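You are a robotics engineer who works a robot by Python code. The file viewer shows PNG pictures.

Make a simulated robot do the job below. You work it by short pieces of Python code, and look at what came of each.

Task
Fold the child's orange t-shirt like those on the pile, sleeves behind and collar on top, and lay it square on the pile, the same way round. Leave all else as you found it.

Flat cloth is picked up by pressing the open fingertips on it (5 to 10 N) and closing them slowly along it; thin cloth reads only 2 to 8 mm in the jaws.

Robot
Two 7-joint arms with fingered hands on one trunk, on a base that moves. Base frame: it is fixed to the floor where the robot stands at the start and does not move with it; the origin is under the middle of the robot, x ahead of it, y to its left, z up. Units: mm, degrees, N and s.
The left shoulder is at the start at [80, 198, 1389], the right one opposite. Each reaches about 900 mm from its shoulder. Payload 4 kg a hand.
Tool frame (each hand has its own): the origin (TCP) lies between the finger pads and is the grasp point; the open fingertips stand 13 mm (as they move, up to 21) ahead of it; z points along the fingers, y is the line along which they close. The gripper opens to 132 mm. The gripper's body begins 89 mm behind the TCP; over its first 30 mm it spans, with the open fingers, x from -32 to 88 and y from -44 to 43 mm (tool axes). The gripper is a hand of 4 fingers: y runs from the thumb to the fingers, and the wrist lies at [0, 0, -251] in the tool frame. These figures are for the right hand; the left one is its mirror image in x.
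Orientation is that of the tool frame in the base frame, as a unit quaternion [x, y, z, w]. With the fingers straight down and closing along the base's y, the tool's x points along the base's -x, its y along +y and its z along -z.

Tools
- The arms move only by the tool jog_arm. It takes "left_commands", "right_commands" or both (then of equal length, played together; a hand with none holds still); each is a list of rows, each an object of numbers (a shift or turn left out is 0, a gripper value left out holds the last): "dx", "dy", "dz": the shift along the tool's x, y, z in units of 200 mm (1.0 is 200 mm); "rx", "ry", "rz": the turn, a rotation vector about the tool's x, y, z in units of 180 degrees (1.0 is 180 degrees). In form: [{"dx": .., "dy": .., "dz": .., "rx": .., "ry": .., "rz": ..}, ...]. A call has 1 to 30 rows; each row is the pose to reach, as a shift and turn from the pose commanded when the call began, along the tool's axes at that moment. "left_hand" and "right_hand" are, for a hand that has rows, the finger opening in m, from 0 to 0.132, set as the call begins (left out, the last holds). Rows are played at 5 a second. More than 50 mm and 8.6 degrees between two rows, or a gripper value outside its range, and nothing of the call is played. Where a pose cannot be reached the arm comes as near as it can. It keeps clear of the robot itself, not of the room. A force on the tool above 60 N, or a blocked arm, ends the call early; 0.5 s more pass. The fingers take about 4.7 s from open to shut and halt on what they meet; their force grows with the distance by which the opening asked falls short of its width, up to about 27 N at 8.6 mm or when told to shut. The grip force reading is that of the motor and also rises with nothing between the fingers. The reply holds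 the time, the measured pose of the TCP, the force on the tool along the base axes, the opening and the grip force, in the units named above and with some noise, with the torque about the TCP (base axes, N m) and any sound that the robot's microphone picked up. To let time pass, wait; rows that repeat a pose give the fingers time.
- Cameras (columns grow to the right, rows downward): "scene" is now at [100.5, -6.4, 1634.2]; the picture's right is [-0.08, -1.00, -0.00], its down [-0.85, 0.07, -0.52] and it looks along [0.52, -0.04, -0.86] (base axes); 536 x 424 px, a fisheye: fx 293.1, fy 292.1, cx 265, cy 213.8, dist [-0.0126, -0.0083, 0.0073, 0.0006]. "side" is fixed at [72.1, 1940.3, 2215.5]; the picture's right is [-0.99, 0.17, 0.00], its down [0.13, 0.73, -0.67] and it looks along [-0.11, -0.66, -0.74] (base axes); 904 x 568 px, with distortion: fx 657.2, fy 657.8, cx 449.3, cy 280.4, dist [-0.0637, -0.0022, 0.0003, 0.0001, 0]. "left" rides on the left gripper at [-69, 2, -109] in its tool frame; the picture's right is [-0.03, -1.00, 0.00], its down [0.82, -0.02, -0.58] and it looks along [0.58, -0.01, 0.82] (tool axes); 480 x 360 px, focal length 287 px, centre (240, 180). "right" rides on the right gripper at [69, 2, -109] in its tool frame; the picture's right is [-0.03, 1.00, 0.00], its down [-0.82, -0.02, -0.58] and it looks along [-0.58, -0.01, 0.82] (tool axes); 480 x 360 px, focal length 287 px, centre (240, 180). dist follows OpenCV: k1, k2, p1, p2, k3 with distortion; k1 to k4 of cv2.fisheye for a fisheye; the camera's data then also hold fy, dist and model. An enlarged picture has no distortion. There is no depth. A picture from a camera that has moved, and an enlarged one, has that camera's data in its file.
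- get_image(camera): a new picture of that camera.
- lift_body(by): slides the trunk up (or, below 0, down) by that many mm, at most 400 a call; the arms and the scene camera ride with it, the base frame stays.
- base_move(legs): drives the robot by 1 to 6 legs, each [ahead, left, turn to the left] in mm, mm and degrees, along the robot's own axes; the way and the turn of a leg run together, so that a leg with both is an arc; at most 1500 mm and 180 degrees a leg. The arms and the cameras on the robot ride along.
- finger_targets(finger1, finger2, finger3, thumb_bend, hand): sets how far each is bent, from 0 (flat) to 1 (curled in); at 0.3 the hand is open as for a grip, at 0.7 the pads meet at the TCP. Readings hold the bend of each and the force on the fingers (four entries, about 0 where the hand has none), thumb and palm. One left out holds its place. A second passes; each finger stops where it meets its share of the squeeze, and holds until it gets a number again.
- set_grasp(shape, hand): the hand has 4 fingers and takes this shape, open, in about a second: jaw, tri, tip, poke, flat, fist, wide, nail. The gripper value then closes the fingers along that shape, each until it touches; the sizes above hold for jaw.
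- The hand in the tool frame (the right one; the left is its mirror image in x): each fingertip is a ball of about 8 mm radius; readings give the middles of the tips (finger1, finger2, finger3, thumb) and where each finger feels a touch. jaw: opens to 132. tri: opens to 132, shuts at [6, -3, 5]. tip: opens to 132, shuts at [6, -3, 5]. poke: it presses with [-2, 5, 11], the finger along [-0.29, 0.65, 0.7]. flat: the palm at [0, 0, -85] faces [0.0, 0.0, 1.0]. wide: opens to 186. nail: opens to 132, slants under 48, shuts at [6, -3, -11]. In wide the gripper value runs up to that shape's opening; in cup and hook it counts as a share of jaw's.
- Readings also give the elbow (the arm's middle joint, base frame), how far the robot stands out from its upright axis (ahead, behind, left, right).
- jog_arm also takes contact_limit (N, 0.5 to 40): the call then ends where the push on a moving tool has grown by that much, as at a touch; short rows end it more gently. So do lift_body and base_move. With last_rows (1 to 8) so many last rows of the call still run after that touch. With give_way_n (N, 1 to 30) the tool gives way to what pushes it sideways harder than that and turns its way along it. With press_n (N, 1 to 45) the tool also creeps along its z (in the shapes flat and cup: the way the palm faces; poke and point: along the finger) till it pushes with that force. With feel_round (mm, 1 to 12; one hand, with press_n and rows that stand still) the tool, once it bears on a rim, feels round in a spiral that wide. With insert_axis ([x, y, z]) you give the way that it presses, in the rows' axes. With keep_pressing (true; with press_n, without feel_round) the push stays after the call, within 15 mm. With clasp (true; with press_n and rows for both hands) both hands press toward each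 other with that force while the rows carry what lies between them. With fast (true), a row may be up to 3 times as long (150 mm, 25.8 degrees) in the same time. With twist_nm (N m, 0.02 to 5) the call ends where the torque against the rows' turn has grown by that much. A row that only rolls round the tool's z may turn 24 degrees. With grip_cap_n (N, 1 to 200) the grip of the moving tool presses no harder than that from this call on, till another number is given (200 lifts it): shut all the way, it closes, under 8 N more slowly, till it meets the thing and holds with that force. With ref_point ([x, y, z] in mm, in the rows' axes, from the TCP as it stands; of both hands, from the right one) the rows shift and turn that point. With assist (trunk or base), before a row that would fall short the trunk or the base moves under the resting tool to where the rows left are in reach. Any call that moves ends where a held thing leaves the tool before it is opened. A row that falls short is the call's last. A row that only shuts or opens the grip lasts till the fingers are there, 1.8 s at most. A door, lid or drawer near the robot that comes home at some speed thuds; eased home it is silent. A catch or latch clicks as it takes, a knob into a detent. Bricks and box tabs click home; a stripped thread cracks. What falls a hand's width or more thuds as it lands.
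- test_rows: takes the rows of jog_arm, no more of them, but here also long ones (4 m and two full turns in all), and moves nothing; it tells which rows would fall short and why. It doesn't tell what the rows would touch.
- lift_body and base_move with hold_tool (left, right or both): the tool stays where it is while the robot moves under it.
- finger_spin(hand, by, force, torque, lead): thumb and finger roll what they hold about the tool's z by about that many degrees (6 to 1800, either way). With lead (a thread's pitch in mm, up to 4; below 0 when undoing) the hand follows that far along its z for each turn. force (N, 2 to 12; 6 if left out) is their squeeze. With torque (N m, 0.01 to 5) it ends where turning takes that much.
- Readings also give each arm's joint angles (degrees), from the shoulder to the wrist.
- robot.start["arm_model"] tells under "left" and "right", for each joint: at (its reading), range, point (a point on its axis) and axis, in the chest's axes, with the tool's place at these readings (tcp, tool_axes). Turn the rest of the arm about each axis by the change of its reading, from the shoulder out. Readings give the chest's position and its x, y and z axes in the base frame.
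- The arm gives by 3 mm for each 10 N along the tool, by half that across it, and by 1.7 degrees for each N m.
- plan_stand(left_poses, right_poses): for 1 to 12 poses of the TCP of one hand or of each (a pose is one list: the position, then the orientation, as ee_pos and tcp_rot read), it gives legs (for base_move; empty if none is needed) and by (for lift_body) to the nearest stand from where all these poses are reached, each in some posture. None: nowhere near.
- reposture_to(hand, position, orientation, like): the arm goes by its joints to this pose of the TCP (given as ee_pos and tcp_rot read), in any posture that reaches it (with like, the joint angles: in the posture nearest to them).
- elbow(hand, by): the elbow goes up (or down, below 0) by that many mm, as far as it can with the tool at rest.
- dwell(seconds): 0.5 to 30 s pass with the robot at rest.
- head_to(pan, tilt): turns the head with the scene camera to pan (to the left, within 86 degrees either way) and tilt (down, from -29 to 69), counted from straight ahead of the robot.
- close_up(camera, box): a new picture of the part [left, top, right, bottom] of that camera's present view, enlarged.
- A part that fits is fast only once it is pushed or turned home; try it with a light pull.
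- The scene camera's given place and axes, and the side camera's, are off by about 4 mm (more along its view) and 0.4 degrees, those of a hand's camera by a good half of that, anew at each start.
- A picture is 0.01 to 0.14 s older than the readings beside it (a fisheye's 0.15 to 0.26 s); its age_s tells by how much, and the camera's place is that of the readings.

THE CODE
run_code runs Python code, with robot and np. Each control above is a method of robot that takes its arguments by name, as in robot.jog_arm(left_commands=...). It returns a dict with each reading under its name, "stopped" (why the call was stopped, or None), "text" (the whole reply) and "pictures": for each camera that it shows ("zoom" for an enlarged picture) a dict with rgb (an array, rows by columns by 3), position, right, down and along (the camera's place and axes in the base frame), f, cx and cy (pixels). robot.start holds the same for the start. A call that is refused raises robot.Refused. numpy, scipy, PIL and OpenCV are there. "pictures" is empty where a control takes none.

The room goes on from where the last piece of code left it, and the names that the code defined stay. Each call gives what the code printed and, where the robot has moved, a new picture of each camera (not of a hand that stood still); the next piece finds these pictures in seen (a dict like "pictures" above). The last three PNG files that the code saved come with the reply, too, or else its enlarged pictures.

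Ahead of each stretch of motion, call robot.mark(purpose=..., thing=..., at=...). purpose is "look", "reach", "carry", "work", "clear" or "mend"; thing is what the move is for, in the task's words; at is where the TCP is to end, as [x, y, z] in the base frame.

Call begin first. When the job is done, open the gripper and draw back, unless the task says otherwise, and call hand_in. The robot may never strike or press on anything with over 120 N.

Request:
begin()

```text
The code runs in /workdir/runs/start0.
time: 0.0
left_ee_pos: [387.0, 38.0, 859.3]
left_tcp_rot: [0.0, 1.0, 0.0, 0.001]
left_wrist_force: [0.0, 0.0, 0.0]
left_ft_torque: [0.0, 0.0, 0.0]
left_finger_gap: 131.8
left_grip_force: 0.2
left_shape: jaw
left_bend: [0.3, 0.3, 0.3, 0.3]
left_finger forces: [0.0, 0.1, 0.0, 0.0, 0.1, 0.0]
left_fingertips: [[-17.5, 75.1, 5.7], [17.8, 73.9, 5.1], [18.5, -75.0, 5.8], [-17.9, -73.7, 4.8]]
left_joint angles: [-27.5, -13.3, 28.3, 88.9, 132.5, 130.6, -109.9]
left_elbow: [115.0, 179.0, 1073.0]
right_ee_pos: [378.4, -261.1, 988.0]
right_tcp_rot: [0.0, 1.0, 0.0, 0.0]
right_wrist_force: [0.0, 0.0, 0.0]
right_ft_torque: [0.0, 0.0, 0.0]
right_finger_gap: 131.8
right_grip_force: 0.1
right_shape: jaw
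right_bend: [0.3, 0.3, 0.3, 0.3]
right_finger forces: [0.1, 0.0, 0.0, 0.0, 0.0, 0.0]
right_fingertips: [[17.1, 74.2, 5.3], [-17.8, 73.8, 5.0], [-18.1, -73.8, 4.8], [18.0, -74.0, 5.0]]
right_joint angles: [12.0, -39.4, 71.9, 83.8, 111.9, 157.2, 10.0]
right_elbow: [94.0, -200.0, 1137.0]
trunk travel left (down, up): [-799.0, 41.0]
robot x, y, heading: [1.9, 1.7, -0.1]
stands out: [480.0, 280.0, 290.0, 340.0]
chest position: [1.7, -0.6, 1389.4]
chest axes: [[1.0, 0.0, -0.0012], [0.0, 1.0, 0.0004], [0.0012, -0.0004, 1.0]]
head pan, tilt: [-4.7, 58.7]
at 0 s; pictures: scene, right, left, side
```

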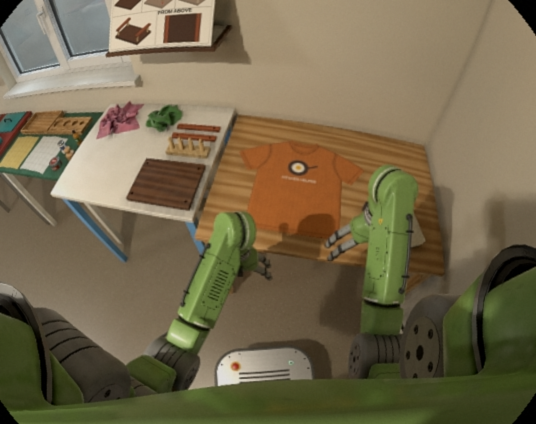

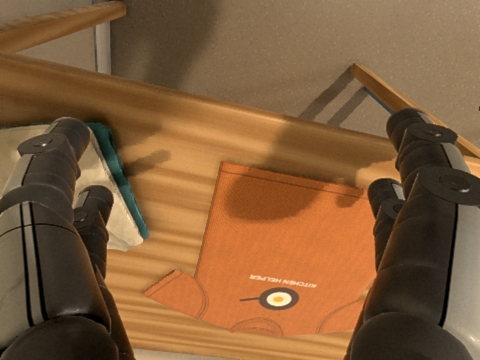

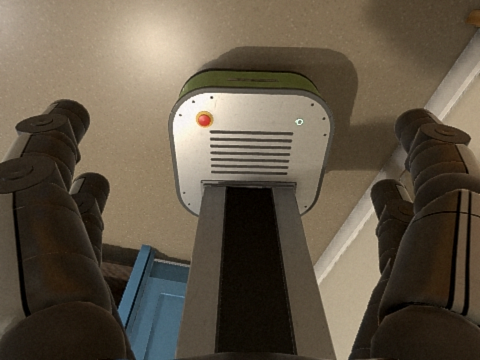

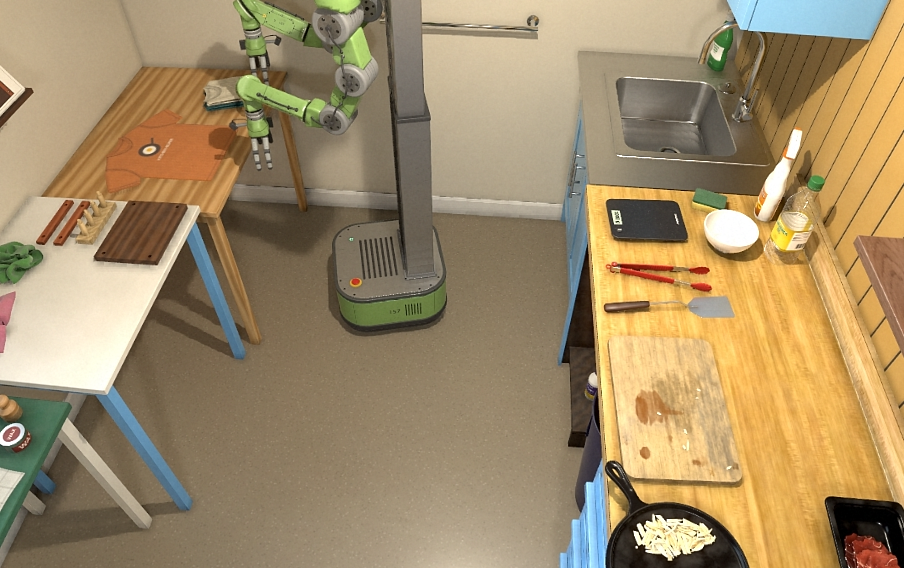

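```python
from PIL import Image
import json
print(robot.start.keys())
print(robot.start['arm_model'])
for k,v in robot.start['pictures'].items():
    print(k,{a:(b if a!='rgb' else b.shape) for a,b in v.items()})
r=robot.close_up(camera='side',box=[90,50,290,200]); z1=r['pictures']['zoom']
Image.fromarray(z1['rgb']).save('a.png')
r=robot.close_up(camera='side',box=[185,60,275,125]); z2=r['pictures']['zoom']
Image.fromarray(z2['rgb']).save('b.png')
r=robot.close_up(camera='scene',box=[220,120,440,290]); z3=r['pictures']['zoom']
Image.fromarray(z3['rgb']).save('c.png')
for v in (z1,z2,z3): print({a:(b if a!='rgb' else b.shape) for a,b in v.items()})
```

```text
dict_keys(['stopped', 'text', 'time', 'left_ee_pos', 'left_tcp_rot', 'left_wrist_force', 'left_ft_torque', 'left_finger_gap', 'left_grip_force', 'left_shape', 'left_bend', 'left_finger forces', 'left_fingertips', 'left_joint angles', 'left_elbow', 'right_ee_pos', 'right_tcp_rot', 'right_wrist_force', 'right_ft_torque', 'right_finger_gap', 'right_grip_force', 'right_shape', 'right_bend', 'right_finger forces', 'right_fingertips', 'right_joint angles', 'right_elbow', 'trunk travel left (down, up)', 'robot x, y, heading', 'stands out', 'chest position', 'chest axes', 'head pan, tilt', 'pictures', 'arm_model'])
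{'left': {'at': [-27.53, -13.31, 28.31, 88.86, 132.52, 130.6, -109.87], 'range': [[-107.0, 107.0], [-66.0, 124.0], [-26.0, 95.0], [2.0, 147.0], [-164.0, 164.0], [-164.0, 164.0], [-172.0, 172.0]], 'point': [[78.2, 198.2, 100.2], [78.3, 198.1, 0.1], [44.2, 215.9, -163.3], [113.8, 179.7, -316.1], [205.5, 131.9, -327.6], [384.1, 38.8, -277.7], [384.3, 38.8, -347.7]], 'axis': [[-0.0012, 0.0004, 1.0], [-0.4622, -0.8868, -0.0002], [-0.4622, -0.8868, -0.0002], [-0.4622, -0.8868, -0.0002], [-0.8607, 0.4487, -0.2407], [-0.2962, 0.8143, 0.4991], [-0.0034, 0.0, 1.0]], 'slides': [False, False, False, False, False, False, False], 'tcp': [384.9, 38.8, -529.0], 'tool_axes': [[-1.0, -0.0002, -0.0034], [-0.0002, 1.0, 0.0], [0.0034, 0.0, -1.0]]}, 'right': {'at': [11.97, -39.43, 71.89, 83.8, 111.93, 157.21, 9.96], 'range': [[-107.0, 107.0], [-66.0, 124.0], [-26.0, 95.0], [2.0, 147.0], [-164.0, 164.0], [-164.0, 164.0], [-172.0, 172.0]], 'point': [[78.2, -196.9, 100.4], [78.3, -196.9, 0.3], [-25.9, -174.8, -129.5], [92.2, -199.9, -251.7], [193.4, -221.4, -240.7], [375.3, -259.9, -148.7], [375.5, -260.0, -218.7]], 'axis': [[0.0012, -0.0004, -1.0], [-0.2075, -0.9782, 0.0002], [-0.2075, -0.9782, 0.0002], [-0.2075, -0.9782, 0.0002], [0.8768, -0.1859, 0.4436], [0.8541, 0.1493, -0.4981], [0.0026, -0.0011, -1.0]], 'slides': [False, False, False, False, False, False, False], 'tcp': [376.0, -260.2, -400.0], 'tool_axes': [[-1.0, -0.0002, -0.0026], [-0.0002, 1.0, -0.0011], [0.0026, -0.0011, -1.0]]}}
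scene {'position': array([ 100.5,   -6.4, 1634.2]), 'right': array([-8.150e-02, -9.967e-01, -3.000e-04]), 'down': array([-0.8527,  0.0699, -0.5177]), 'along': array([ 0.516 , -0.0419, -0.8555]), 'f': 293.1, 'cx': 265.0, 'cy': 213.8, 'fy': 292.1, 'dist': array([-0.0126, -0.0083,  0.0073,  0.0006]), 'model': 'fisheye', 'age_s': 0.2, 'rgb': (424, 536, 3)}
right {'position': array([ 309.4, -258.5, 1097.1]), 'right': array([2.700e-02, 9.997e-01, 4.000e-04]), 'down': array([ 0.816 , -0.0222,  0.5776]), 'along': array([ 0.5774, -0.0153, -0.8163]), 'f': 286.9, 'cx': 240.0, 'cy': 180.0, 'age_s': 0.022, 'rgb': (360, 480, 3)}
left {'position': array([455. ,  38.7, 968.5]), 'right': array([ 0.0236, -0.9997, -0.0012]), 'down': array([-0.8164, -0.02  ,  0.5771]), 'along': array([-0.577 , -0.0127, -0.8167]), 'f': 286.9, 'cx': 240.0, 'cy': 180.0, 'age_s': 0.02, 'rgb': (360, 480, 3)}
side {'position': array([  72.1, 1940.3, 2215.5]), 'right': array([-0.9856,  0.1688,  0.    ]), 'down': array([ 0.1251,  0.7302, -0.6717]), 'along': array([-0.1134, -0.6621, -0.7408]), 'f': 657.2, 'cx': 449.3, 'cy': 280.4, 'fy': 657.8, 'dist': array([-0.0637, -0.0022,  0.0003,  0.0001,  0.    ]), 'model': 'radial', 'age_s': 0.063, 'rgb': (568, 904, 3)}
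{'position': array([  72.1, 1940.3, 2215.5]), 'right': array([-0.9856,  0.1688,  0.    ]), 'down': array([ 0.1251,  0.7302, -0.6717]), 'along': array([-0.1134, -0.6621, -0.7408]), 'f': 2397.0, 'cx': 1418.9, 'cy': 865.1, 'age_s': 0.063, 'rgb': (571, 904, 3)}
{'position': array([  72.1, 1940.3, 2215.5]), 'right': array([-0.9856,  0.1688,  0.    ]), 'down': array([ 0.1251,  0.7302, -0.6717]), 'along': array([-0.1134, -0.6621, -0.7408]), 'f': 5528.9, 'cx': 2324.3, 'cy': 1888.0, 'age_s': 0.063, 'rgb': (571, 904, 3)}
{'position': array([ 100.5,   -6.4, 1634.2]), 'right': array([-8.150e-02, -9.967e-01, -3.000e-04]), 'down': array([-0.8527,  0.0699, -0.5177]), 'along': array([ 0.516 , -0.0419, -0.8555]), 'f': 611.1, 'cx': 98.1, 'cy': 291.3, 'age_s': 0.2, 'rgb': (536, 536, 3)}
at 0 s; pictures: a.png, b.png, c.png
```

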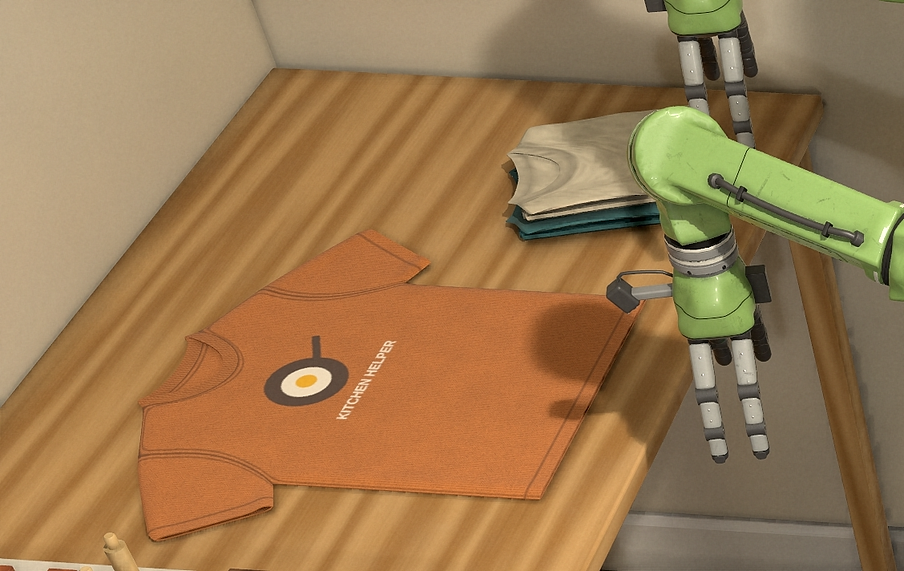

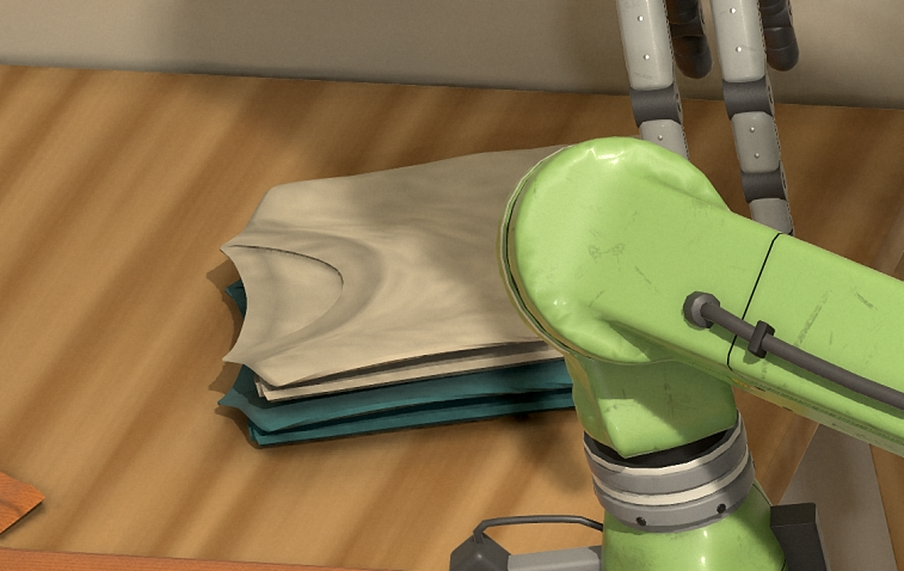

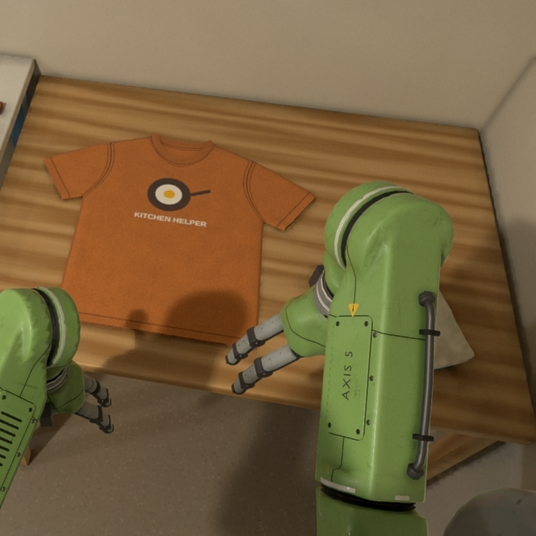

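```python
import cv2
from scipy.spatial.transform import Rotation as Rot
np.set_printoptions(precision=1,suppress=True,linewidth=160)
def ray(c,u,v):
    fx=c['f'];fy=c.get('fy',fx)
    K=np.array([[fx,0,c['cx']],[0,fy,c['cy']],[0,0,1.]])
    p=np.array([[[u,v]]],float)
    if c.get('model')=='fisheye': x,y=cv2.fisheye.undistortPoints(p,K,np.array(c['dist']))[0,0]
    elif c.get('model')=='radial': x,y=cv2.undistortPoints(p,K,np.array(c['dist']))[0,0]
    else: x,y=(u-c['cx'])/fx,(v-c['cy'])/fy
    d=x*c['right']+y*c['down']+c['along']
    return np.array(c['position'],float),d/np.linalg.norm(d)
def onz(c,u,v,z):
    o,d=ray(c,u,v); return o+d*(z-o[2])/d[2]
def tri(*obs):
    A=np.zeros((3,3));b=np.zeros(3);rs=[]
    for c,u,v in obs:
        o,d=ray(c,u,v);M=np.eye(3)-np.outer(d,d);A+=M;b+=M@o;rs.append((o,M))
    p=np.linalg.solve(A,b)
    return p,[round(float(np.linalg.norm(M@(p-o))),1) for o,M in rs]
def proj(c,P):
    P=np.atleast_2d(np.array(P,float))-c['position']
    X=np.stack([P@c['right'],P@c['down'],P@c['along']],1)
    fx=c['f'];fy=c.get('fy',fx)
    K=np.array([[fx,0,c['cx']],[0,fy,c['cy']],[0,0,1.]])
    if c.get('model')=='fisheye': return cv2.fisheye.projectPoints(X[None],np.zeros(3),np.zeros(3),K,np.array(c['dist']))[0][0]
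    if c.get('model')=='radial': return cv2.projectPoints(X,np.zeros(3),np.zeros(3),K,np.array(c['dist']))[0][:,0]
    return np.stack([fx*X[:,0]/X[:,2]+c['cx'],fy*X[:,1]/X[:,2]+c['cy']],1)
def ortho(c,z,xr=(300,1000),yr=(-800,200),s=1.0,grid=50,fn=None):
    xs=np.arange(xr[1],xr[0],-1/s);ys=np.arange(yr[1],yr[0],-1/s)
    Y,X=np.meshgrid(ys,xs)
    P=np.stack([X.ravel(),Y.ravel(),np.full(X.size,z)],1)
    uv=proj(c,P).reshape(X.shape+(2,)).astype(np.float32)
    im=cv2.remap(np.ascontiguousarray(c['rgb']),uv[...,0],uv[...,1],cv2.INTER_CUBIC)
    if grid:
        ov=im.copy()
        for x in range(int(np.ceil(xr[0]/grid)*grid),xr[1]+1,grid):
            r=int((xr[1]-x)*s);cv2.line(ov,(0,r),(im.shape[1],r),(255,255,255),1)
        for y in range(int(np.ceil(yr[0]/grid)*grid),yr[1]+1,grid):
            cc=int((yr[1]-y)*s);cv2.line(ov,(cc,0),(cc,im.shape[0]),(255,255,255),1)
        im=cv2.addWeighted(ov,0.25,im,0.75,0)
        for x in range(int(np.ceil(xr[0]/grid)*grid),xr[1]+1,grid):
            r=int((xr[1]-x)*s);cv2.putText(im,str(x),(0,r+4),0,0.4,(255,255,0),1)
        for y in range(int(np.ceil(yr[0]/grid)*grid),yr[1]+1,grid):
            cc=int((yr[1]-y)*s);cv2.putText(im,str(y),(cc-15,12),0,0.35,(255,255,0),1)
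    if fn: Image.fromarray(im).save(fn)
    return im
S0=robot.start['pictures']
print('yolk',tri((z1,305,380),(z3,169,193),(S0['right'],279,298)))
print('hem R',tri((z3,258,348),(S0['right'],222,161)))
print('sleeve R top',tri((z1,369,229),(z3,315,198),(S0['right'],143,293)))
print('sleeve R low',tri((z1,430,264),(z3,283,231),(S0['right'],176,270)))
print('sleeve L top',tri((z1,151,541),(z3,44,158)))
print('armpit L',tri((z1,274,484),(z3,82,197)))
print('table far R',tri((z1,273,68),(z3,479,128)))
r=robot.close_up(camera='right',box=[0,100,200,280]); z4=r['pictures']['zoom']
Image.fromarray(z4['rgb']).save('a.png')
r=robot.close_up(camera='scene',box=[80,0,260,70]); z5=r['pictures']['zoom']
Image.fromarray(z5['rgb']).save('b.png')
```

```text
yolk (array([ 836.4, -195.8,  760.7]), [3.4, 6.4, 3.6])
hem R (array([ 489.8, -283.7,  795.4]), [3.7, 3.7])
sleeve R top (array([ 804.7, -462.7,  762.3]), [4.1, 9.1, 5.9])
sleeve R low (array([ 734.6, -386.2,  762. ]), [3.5, 8.6, 6.9])
sleeve L top (array([948.4,  29.9, 751.8]), [3.8, 3.8])
armpit L (array([845.9, -37.4, 751.8]), [4.8, 4.8])
table far R (array([ 967.5, -857.8,  742.8]), [4.3, 4.3])
at 0 s; pictures: a.png, b.png
```

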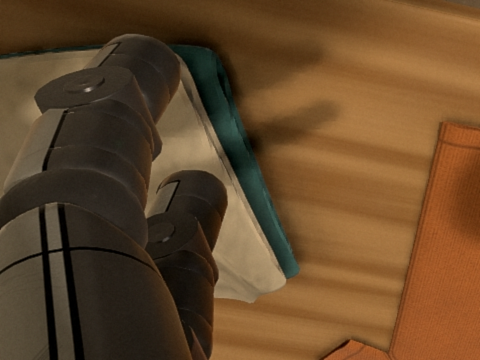

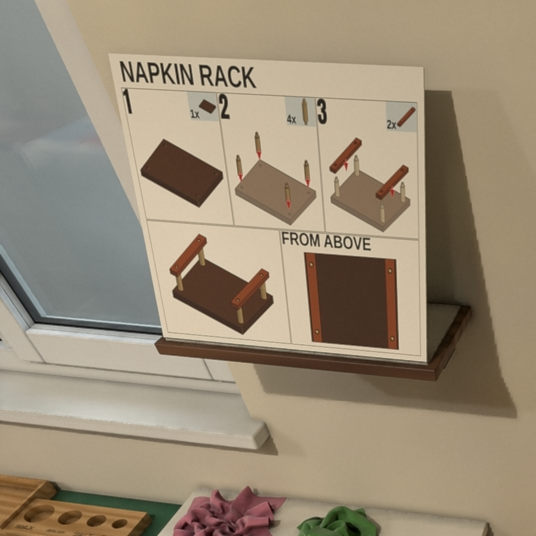

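```python
ortho(z3,752,xr=(350,1100),yr=(-900,150),s=1.0,fn='a.png')
ortho(z1,752,xr=(350,1100),yr=(-900,150),s=1.0,fn='b.png')
ortho(S0['right'],752,xr=(350,1100),yr=(-900,150),s=1.0,fn='c.png');
```

```text
at 0 s; pictures: a.png, b.png, c.png
```

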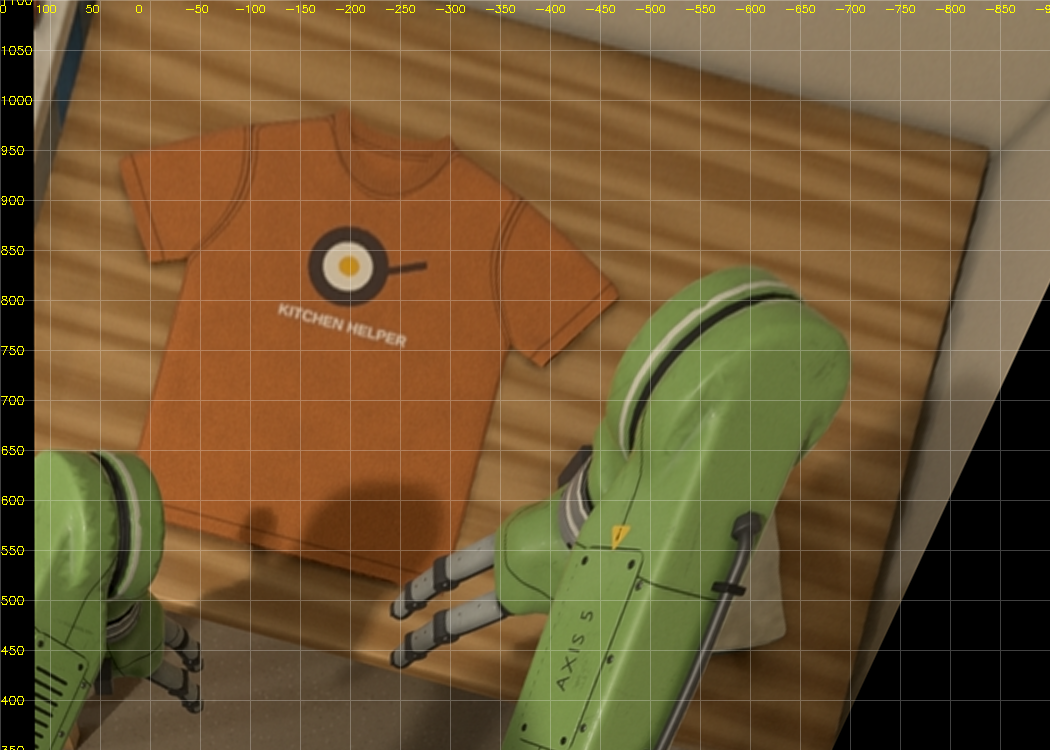

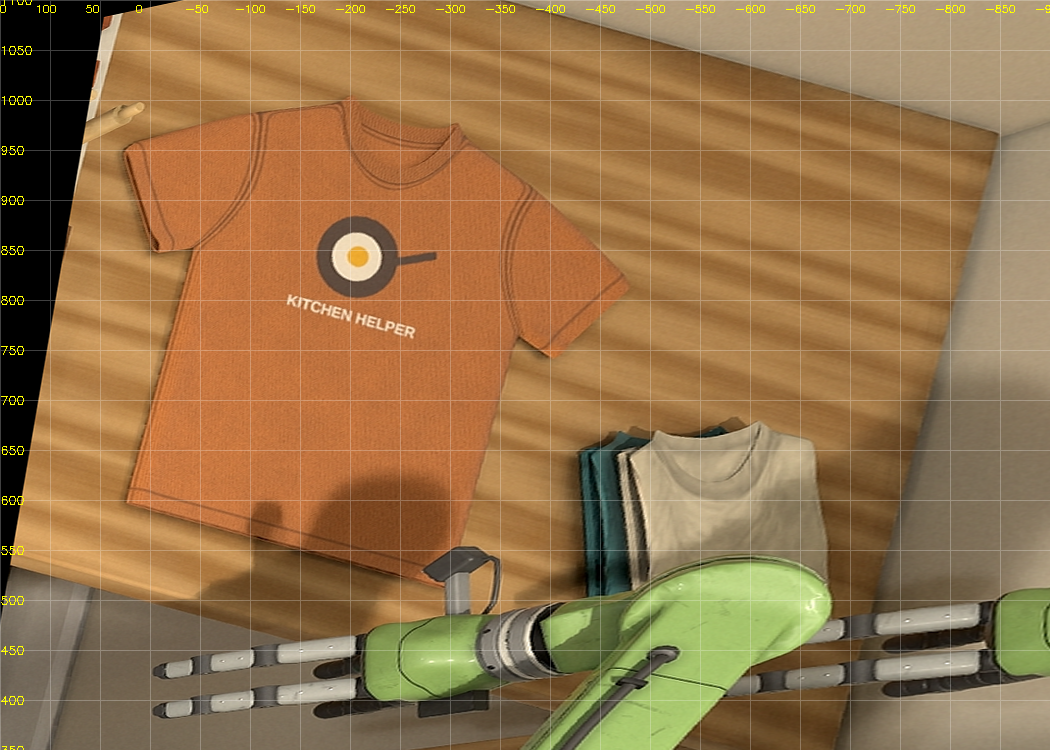

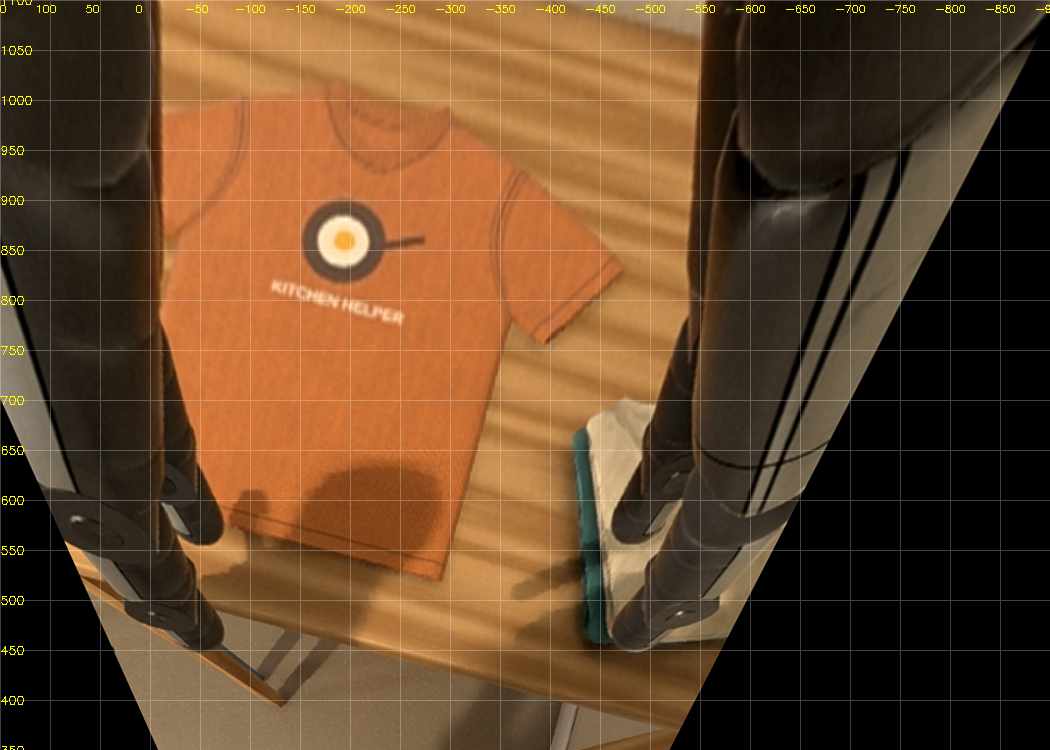

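```python
r=robot.close_up(camera='side',box=[170,0,480,360]); z6=r['pictures']['zoom']
Image.fromarray(z6['rgb']).save('a.png')
ortho(S0['side'],0,xr=(-700,1200),yr=(-900,900),s=0.5,grid=100,fn='b.png')
sc=robot.get_image(camera='scene')['pictures']['scene']
Image.fromarray(cv2.resize(sc['rgb'],None,fx=2,fy=2,interpolation=cv2.INTER_CUBIC)).save('c.png')
sd=S0['side']
print('white corner FR',tri((sd,200,206),(sc,190,222)))
print('white corner FL',tri((sd,107,391),(sc,52,193)))
print('wood corner FL',tri((sd,218,215),(sc,195,238)))
print('wood corner FR',tri((sd,289,72),(sc,445,274)))
for n,p in dict(legL=(256,343),legR=(303,210),wleg=(239,358),wleg2=(187,509),wall1=(330,207),wall2=(560,219),cab=(561,364)).items(): print(n,onz(sd,*p,0))
```

```text
white corner FR (array([602.6, 207.5, 792.5]), [5.3, 5.3])
white corner FL (array([798.3, 889.1, 781.1]), [2.2, 2.2])
wood corner FL (array([561.8, 199.6, 741.2]), [0.8, 0.8])
wood corner FR (array([ 324.3, -680.1,  747.1]), [2.1, 2.1])
legL [595.7 173.2   0. ]
legR [ 381.8 -638.7    0. ]
wleg [664.1 240.1   0. ]
wleg2 [823.1 871.1   0. ]
wall1 [ 245.4 -637.9    0. ]
wall2 [-880.6 -353.6    0. ]
cab [-639.5  491.8    0. ]
at 0 s; pictures: a.png, b.png, c.png
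```

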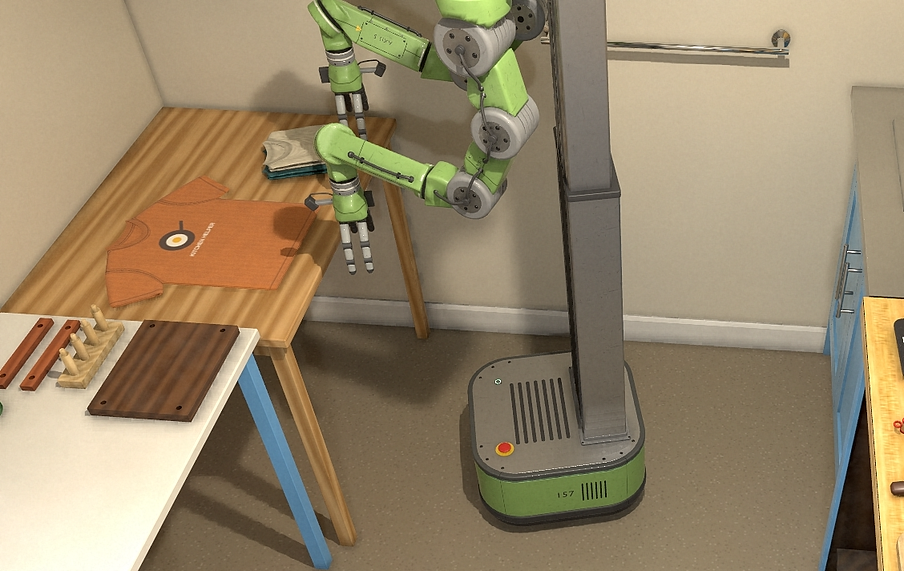

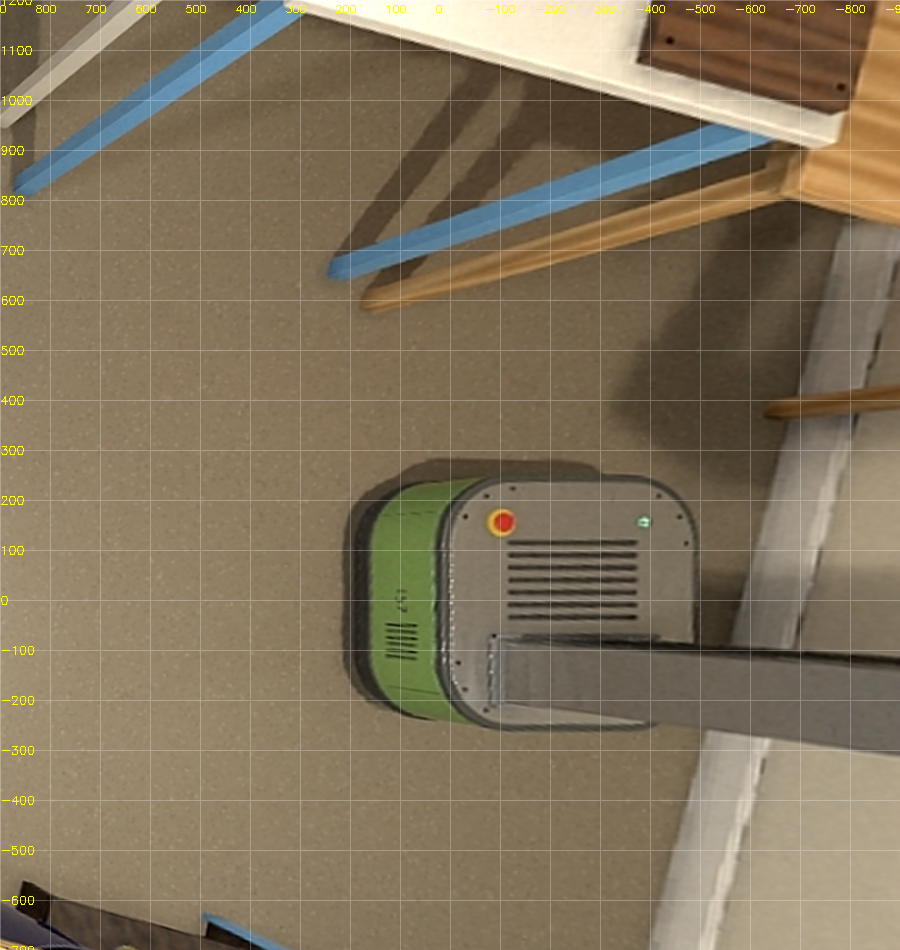

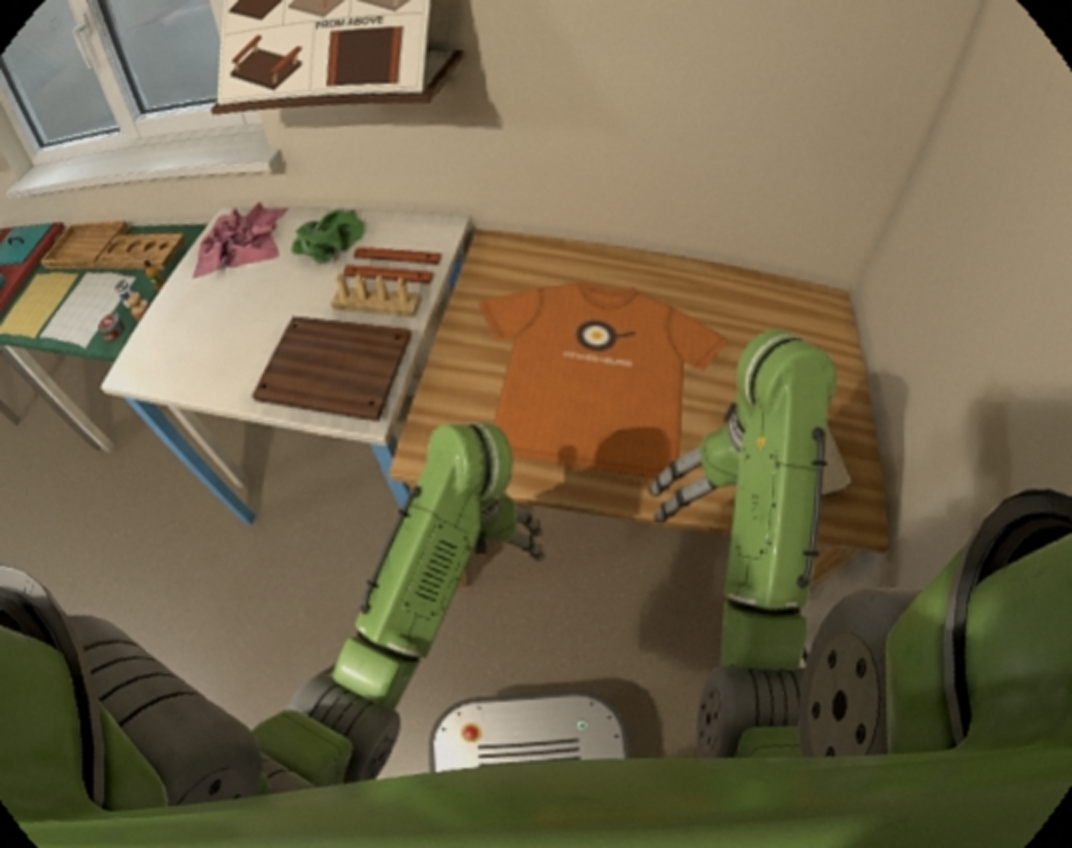

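```python
from scipy.optimize import least_squares
from scipy.spatial.transform import Slerp
from scipy.interpolate import CubicSpline, PchipInterpolator
TH=np.radians(-14.7); RT=Rot.from_euler('z',TH).as_matrix()
def T2B(p): return RT@np.array(p,float)
def B2T(p): return RT.T@np.array(p,float)
AM=robot.start['arm_model']
def fk(h,q):
    m=AM[h];R=np.eye(3);t=np.zeros(3);pts=[]
    for i in range(7):
        a=np.array(m['axis'][i]);a=a/np.linalg.norm(a);p=np.array(m['point'][i])
        pts.append(R@p+t)
        Ri=Rot.from_rotvec(a*np.radians(q[i]-m['at'][i])).as_matrix()
        t=t+R@(p-Ri@p);R=R@Ri
    pts.append(R@np.array(m['tcp'])+t)
    return np.array(pts),R@np.array(m['tool_axes']).T
def ik(h,p,Rm,q0,w=0.02):
    rg=np.array(AM[h]['range']);lo=rg[:,0]+2;hi=rg[:,1]-2
    q0=np.clip(q0,lo+.01,hi-.01)
    def f(q):
        pts,R=fk(h,q)
        return np.r_[pts[-1]-p,300*Rot.from_matrix(R@Rm.T).as_rotvec(),w*(q-q0)]
    s=least_squares(f,q0,bounds=(lo,hi),max_nfev=60)
    return s.x,np.linalg.norm(s.fun[:6])
def ori(yaw,tu=0,tv=0):
    # table frame; fingers down; yaw=0: tool x=-v, y=-u (closing along u). tu/tv: wrist leans toward +u/+v by so many degrees
    R0=np.array([[0,-1,0],[-1,0,0],[0,0,-1.]]).T
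    return Rot.from_rotvec(np.radians([-tv,tu,0])).as_matrix()@Rot.from_euler('z',yaw,degrees=True).as_matrix()@R0
def segd(a,b,c,d):
    s=np.linspace(0,1,15)[:,None];A=a+(b-a)*s;B=c+(d-c)*s
    return np.min(np.linalg.norm(A[:,None]-B[None],axis=2))
RAD=[75,70,60,50,50,50,42]
def simpath(stand,Ls,Rs,q=None,verbose=True):
    u,v,hd,zc=stand;Rc=Rot.from_euler('z',hd,degrees=True).as_matrix();c=np.array([u,v,zc])
    q=dict(q or {h:np.array(AM[h]['at']) for h in('left','right')});worst=0;mc=1e9
    for l,r_ in zip(Ls,Rs):
        P={};e={}
        for h,(p,Rm) in (('left',l),('right',r_)):
            q[h],e[h]=ik(h,Rc.T@(np.array(p,float)-c),Rc.T@Rm,q[h]);P[h]=fk(h,q[h])[0]
        cl=min(segd(P['left'][i],P['left'][i+1],P['right'][j],P['right'][j+1])-RAD[i]-RAD[j] for i in range(1,7) for j in range(1,7))
        worst=max(worst,*e.values());mc=min(mc,cl)
        if verbose: print(np.round(l[0]),np.round(r_[0]),'err %.0f %.0f clr %.0f'%(e['left'],e['right'],cl),np.round(q['left']),np.round(q['right']),'elb z %.0f %.0f'%(P['left'][3][2]+zc,P['right'][3][2]+zc))
    return worst,mc,q
path=[(850,900),(950,820),(950,760),(965,900),(985,1050),(1000,1150),(900,1060),(750,920),(600,765)]
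for stand in [(380,10,0,1300),(360,10,0,1270),(400,10,0,1389)]:
    print(stand)
    simpath(stand,[((u,150,z),ori(20)) for u,z in path],[((u,-150,z),ori(-20)) for u,z in path])
```

```text
(380, 10, 0, 1300)
[850 150 900] [ 850 -150  900] err 0 0 clr 200 [ -8. -12.  57.  73. 108. 162. -44.] [ -5. -20.  73.  59. 121. 147. -34.] elb z 1042 1070
[950 150 820] [ 950 -150  820] err 0 0 clr 200 [ -7.  16.  29.  57. 135. 127. -19.] [ -4.  10.  44.  44. 138. 121. -17.] elb z 1044 1065
[950 150 760] [ 950 -150  760] err 0 0 clr 200 [ -7.  19.  20.  53. 143. 113. -10.] [ -4.  14.  34.  42. 145. 109. -10.] elb z 1034 1051
[965 150 900] [ 965 -150  900] err 0 0 clr 200 [ -7.  16.  45.  48. 126. 139. -27.] [ -4.  12.  57.  36. 131. 132. -24.] elb z 1088 1108
[ 985  150 1050] [ 985 -150 1050] err 0 0 clr 200 [ -6.  27.  69.  21. 113. 156. -41.] [ -4.  26.  74.  13. 119. 149. -37.] elb z 1201 1214
[1000  150 1150] [1000 -150 1150] err 6 7 clr 200 [ -6.  46.  68.   4. 108. 162. -46.] [ -4.  45.  69.   4. 108. 162. -49.] elb z 1285 1284
[ 900  150 1060] [ 900 -150 1060] err 20 22 clr 197 [ -7.   4.  93.  21. 108. 162. -45.] [ -5.   3.  93.  22. 108. 162. -48.] elb z 1189 1187
[750 150 920] [ 750 -150  920] err 0 0 clr 200 [-11. -46.  82.  80. 112. 157. -37.] [ -7. -47.  82.  81. 112. 157. -41.] elb z 1069 1069
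[600 150 765] [ 600 -150  765] err 0 0 clr 200 [-22. -62.  49. 104. 144. 110.   7.] [-15. -64.  49. 104. 145. 109.  -0.] elb z 1051 1055
(360, 10, 0, 1270)
[850 150 900] [ 850 -150  900] err 0 0 clr 200 [ -8. -11.  67.  61. 108. 162. -44.] [ -5. -16.  78.  52. 118. 151. -37.] elb z 1042 1061
[950 150 820] [ 950 -150  820] err 0 0 clr 200 [ -6.  18.  35.  49. 134. 129. -20.] [ -4.  15.  45.  40. 137. 124. -19.] elb z 1040 1055
[950 150 760] [ 950 -150  760] err 0 0 clr 200 [ -6.  21.  26.  47. 142. 115. -12.] [ -4.  18.  36.  38. 144. 112. -12.] elb z 1026 1039
[965 150 900] [ 965 -150  900] err 0 0 clr 200 [ -6.  20.  49.  38. 127. 139. -27.] [ -4.  18.  57.  30. 130. 134. -26.] elb z 1089 1104
[ 985  150 1050] [ 985 -150 1050] err 0 0 clr 200 [ -6.  37.  65.  13. 115. 154. -39.] [ -4.  37.  68.   8. 119. 149. -37.] elb z 1205 1214
[1000  150 1150] [1000 -150 1150] err 8 9 clr 200 [ -6.  58.  56.   4. 108. 162. -47.] [ -4.  58.  57.   4. 108. 162. -49.] elb z 1285 1283
[ 900  150 1060] [ 900 -150 1060] err 16 18 clr 197 [ -7.  16.  93.   8. 108. 162. -45.] [ -5.  16.  93.   8. 108. 162. -48.] elb z 1198 1198
[750 150 920] [ 750 -150  920] err 0 0 clr 200 [-11. -45.  92.  70. 109. 161. -41.] [ -7. -46.  92.  71. 109. 161. -45.] elb z 1064 1064
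[600 150 765] [ 600 -150  765] err 0 0 clr 200 [-20. -64.  57. 102. 141. 117.   0.] [-13. -64.  55. 104. 141. 117.  -6.] elb z 1024 1025
(400, 10, 0, 1389)
[850 150 900] [ 850 -150  900] err 0 0 clr 200 [ -9.  -3.  22.  93. 122. 145. -29.] [ -6. -20.  56.  68. 133. 130. -21.] elb z 1074 1116
[950 150 820] [ 950 -150  820] err 0 0 clr 200 [ -7.  21.   6.  64. 144. 112.  -9.] [ -4.  11.  31.  45. 147. 105.  -9.] elb z 1099 1123
[950 150 760] [ 950 -150  760] err 0 0 clr 200 [ -7.  27.  -1.  53. 151.  95.  -1.] [ -4.  19.  19.  38. 153.  91.  -2.] elb z 1104 1120
[965 150 900] [ 965 -150  900] err 0 0 clr 200 [ -7.  18.  20.  65. 134. 129. -19.] [ -4.   8.  45.  44. 139. 119. -16.] elb z 1120 1151
[ 985  150 1050] [ 985 -150 1050] err 0 0 clr 200 [ -7.  17.  54.  45. 115. 154. -38.] [ -4.  13.  68.  29. 125. 141. -31.] elb z 1205 1233
[1000  150 1150] [1000 -150 1150] err 0 0 clr 200 [ -6.  26.  70.  22. 108. 162. -46.] [ -4.  26.  76.  12. 117. 152. -39.] elb z 1292 1309
[ 900  150 1060] [ 900 -150 1060] err 0 0 clr 200 [ -8. -11.  81.  47. 108. 162. -45.] [ -5. -15.  91.  38. 118. 151. -37.] elb z 1202 1221
[750 150 920] [ 750 -150  920] err 0 0 clr 200 [-12. -41.  59.  90. 128. 138. -20.] [ -8. -50.  73.  80. 134. 128. -18.] elb z 1113 1140
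[600 150 765] [ 600 -150  765] err 0 0 clr 200 [-26. -54.  35.  96. 153.  92.  18.] [-17. -63.  49.  87. 155.  87.  12.] elb z 1119 1140
at 0 s; pictures: none, as the robot has not moved
```

```python
ST=dict(robot.start)
def upd(r):
    for k,v in r.items():
        if k not in('pictures',): ST[k]=v
    return r
def pose(h):
    return B2T(ST[h+'_ee_pos']), RT.T@Rot.from_quat(ST[h+'_tcp_rot']).as_matrix()
def stand():
    x,y,hd=ST['robot x, y, heading'];p=B2T([x,y,0]);return p[0],p[1],hd-np.degrees(TH),ST['chest position'][2]
def show(r=None,hs=('left','right')):
    if r is not None: print('stopped:',r.get('stopped'),'t',r.get('time'))
    for h in hs:
        p,R=pose(h)
        print(h,'T',p,'z-axis',np.round(R[:,2],2).tolist(),'y-axis',np.round(R[:,1],2).tolist(),'F',ST[h+'_wrist_force'],'gap',ST[h+'_finger_gap'],'grip',ST[h+'_grip_force'],'ff',ST[h+'_finger forces'],'q',ST[h+'_joint angles'])
    print('stand',np.round(stand(),1))
def leg_to(u,v,hd):
    u0,v0,h0,_=stand();d=Rot.from_euler('z',-h0,degrees=True).apply([u-u0,v-v0,0])[:2];t=np.radians(hd-h0)
    if abs(t)>1e-3:
        V=np.array([[np.sin(t),-(1-np.cos(t))],[1-np.cos(t),np.sin(t)]])/t;d=np.linalg.solve(V,d)
    return [float(d[0]),float(d[1]),float(hd-h0)]
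def camT(c):
    c=dict(c)
    for k in('position','right','down','along'): c[k]=RT.T@np.array(c[k],float)
    return c
def mark(purpose,thing,p): robot.mark(purpose=purpose,thing=thing,at=[float(round(x)) for x in T2B(p)])
lg=leg_to(400,10,0);print(lg)
mark('reach','orange t-shirt',[785,48,859])
r=upd(robot.base_move(legs=[lg]));show(r);print(r['text'])
```

```text
[397.43759956980847, -42.95356866337477, -14.6]
stopped: None t 4.0
left T [784.2  49.7 859. ] z-axis [-0.0, 0.0, -1.0] y-axis [-0.01, 1.0, 0.0] F [1.1, -1.0, -0.4] gap 131.8 grip 0.0 ff [0.0, 0.0, 0.0, 0.0, 0.0, 0.1] q [-27.5, -14.1, 30.0, 87.8, 132.6, 130.4, -109.8]
right T [ 777.1 -249.7  987.5] z-axis [-0.0, -0.0, -1.0] y-axis [-0.01, 1.0, -0.0] F [1.9, 3.5, 1.6] gap 131.8 grip 0.2 ff [0.1, 0.0, 0.0, 0.1, 0.0, 0.0] q [12.0, -37.6, 69.2, 85.7, 108.2, 161.3, 6.3]
stand [ 396.7    6.2    0.3 1388.6]
time: 4.0
left_ee_pos: [771.1, -150.9, 859.0]
left_tcp_rot: [0.125, 0.992, 0.001, -0.001]
left_wrist_force: [1.1, -1.0, -0.4]
left_ft_torque: [0.06, 0.0, -0.15]
left_finger_gap: 131.8
left_grip_force: 0.0
left_shape: jaw
left_bend: [0.3, 0.3, 0.3, 0.3]
left_finger forces: [0.0, 0.0, 0.0, 0.0, 0.0, 0.1]
left_fingertips: [[-17.5, 75.1, 5.7], [17.8, 73.9, 5.1], [18.5, -75.0, 5.8], [-17.9, -73.7, 4.8]]
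left_joint angles: [-27.5, -14.1, 30.0, 87.8, 132.6, 130.4, -109.8]
left_elbow: [542.0, 54.0, 1074.0]
right_ee_pos: [688.3, -438.7, 987.5]
right_tcp_rot: [0.125, 0.992, 0.0, -0.001]
right_wrist_force: [1.9, 3.5, 1.6]
right_ft_torque: [-0.6, 0.26, -0.02]
right_finger_gap: 131.8
right_grip_force: 0.2
right_shape: jaw
right_bend: [0.3, 0.3, 0.3, 0.3]
right_finger forces: [0.1, 0.0, 0.0, 0.1, 0.0, 0.0]
right_fingertips: [[17.1, 74.2, 5.3], [-17.8, 73.8, 5.0], [-18.1, -73.8, 4.8], [18.0, -74.0, 5.0]]
right_joint angles: [12.0, -37.6, 69.2, 85.7, 108.2, 161.3, 6.3]
right_elbow: [429.0, -310.0, 1132.0]
trunk travel left (down, up): [-798.0, 42.0]
robot x, y, heading: [385.3, -94.7, -14.4]
stands out: [480.0, 280.0, 290.0, 340.0]
chest position: [388.5, -92.9, 1388.6]
chest axes: [[0.9685, -0.2491, -0.0021], [0.2491, 0.9685, 0.0007], [0.0019, -0.0012, 1.0]]
head pan, tilt: [-4.7, 58.7]
at 4 s; pictures: scene, right, left, side
```

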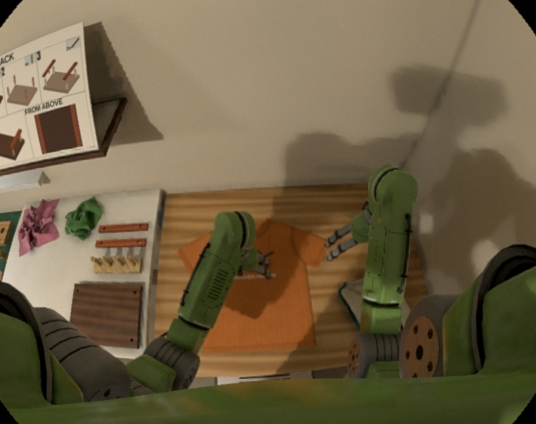

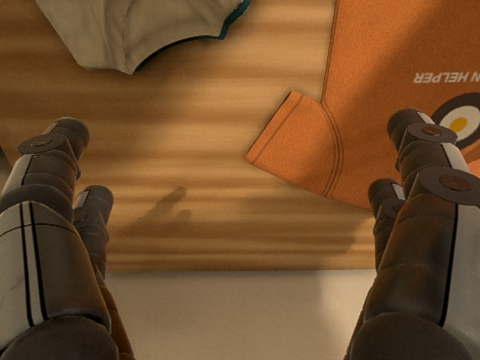

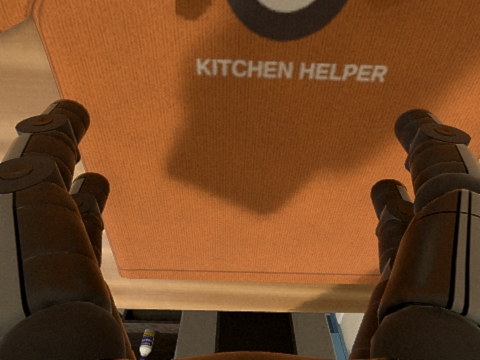

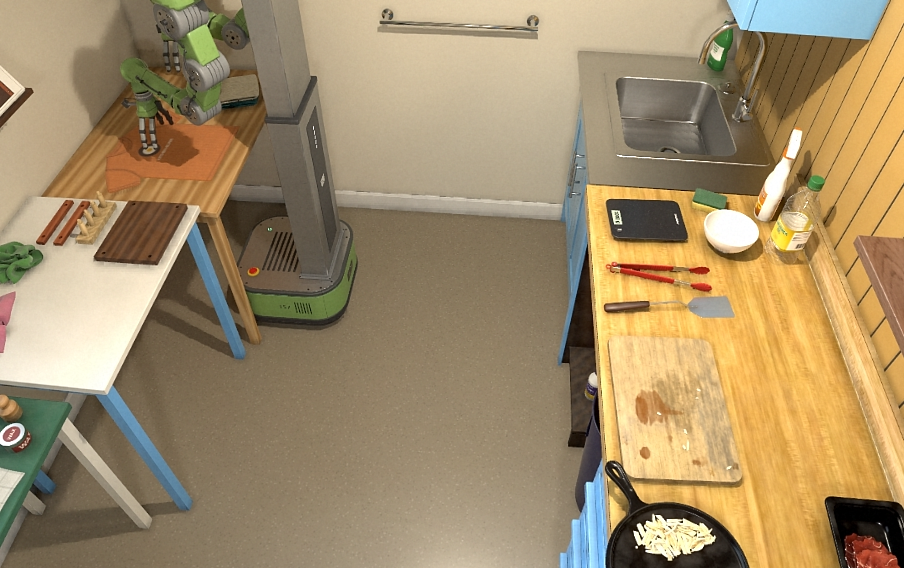

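```python
S1={k:camT(v) for k,v in seen.items()}
S0T={k:camT(v) for k,v in S0.items()}
z1T=camT(z1);z3T=camT(z3)
print('yolk',tri((S0T['right'],279,298),(S1['right'],459,125)))
print('sleeve R top',tri((S0T['right'],143,293),(S1['right'],244,158)))
print('sleeve R low',tri((S0T['right'],176,270),(S1['right'],292,90)))
print('hem R',tri((S0T['right'],222,161),(S1['left'],122,278)))
def zoom(cam,box,fn=None):
    z=camT(robot.close_up(camera=cam,box=box)['pictures']['zoom'])
    if fn: Image.fromarray(z['rgb']).save(fn)
    return z
z7=zoom('scene',[160,170,440,400])
ortho(z7,748,xr=(470,1160),yr=(-600,360),s=1.0,fn='a.png')
ortho(S1['right'],748,xr=(600,1160),yr=(-600,100),s=1.3,fn='b.png')
z8=zoom('side',[190,55,290,125],'c.png')
```

```text
yolk (array([866.8,  27.6, 758.7]), [0.0, 0.0])
sleeve R top (array([ 908.9, -244.4,  760.2]), [1.8, 1.8])
sleeve R low (array([ 816.2, -187.4,  764.1]), [1.7, 1.7])
hem R (array([612.9,  -4.4, 792. ]), [153.3, 153.3])
at 4 s; pictures: a.png, b.png, c.png
```

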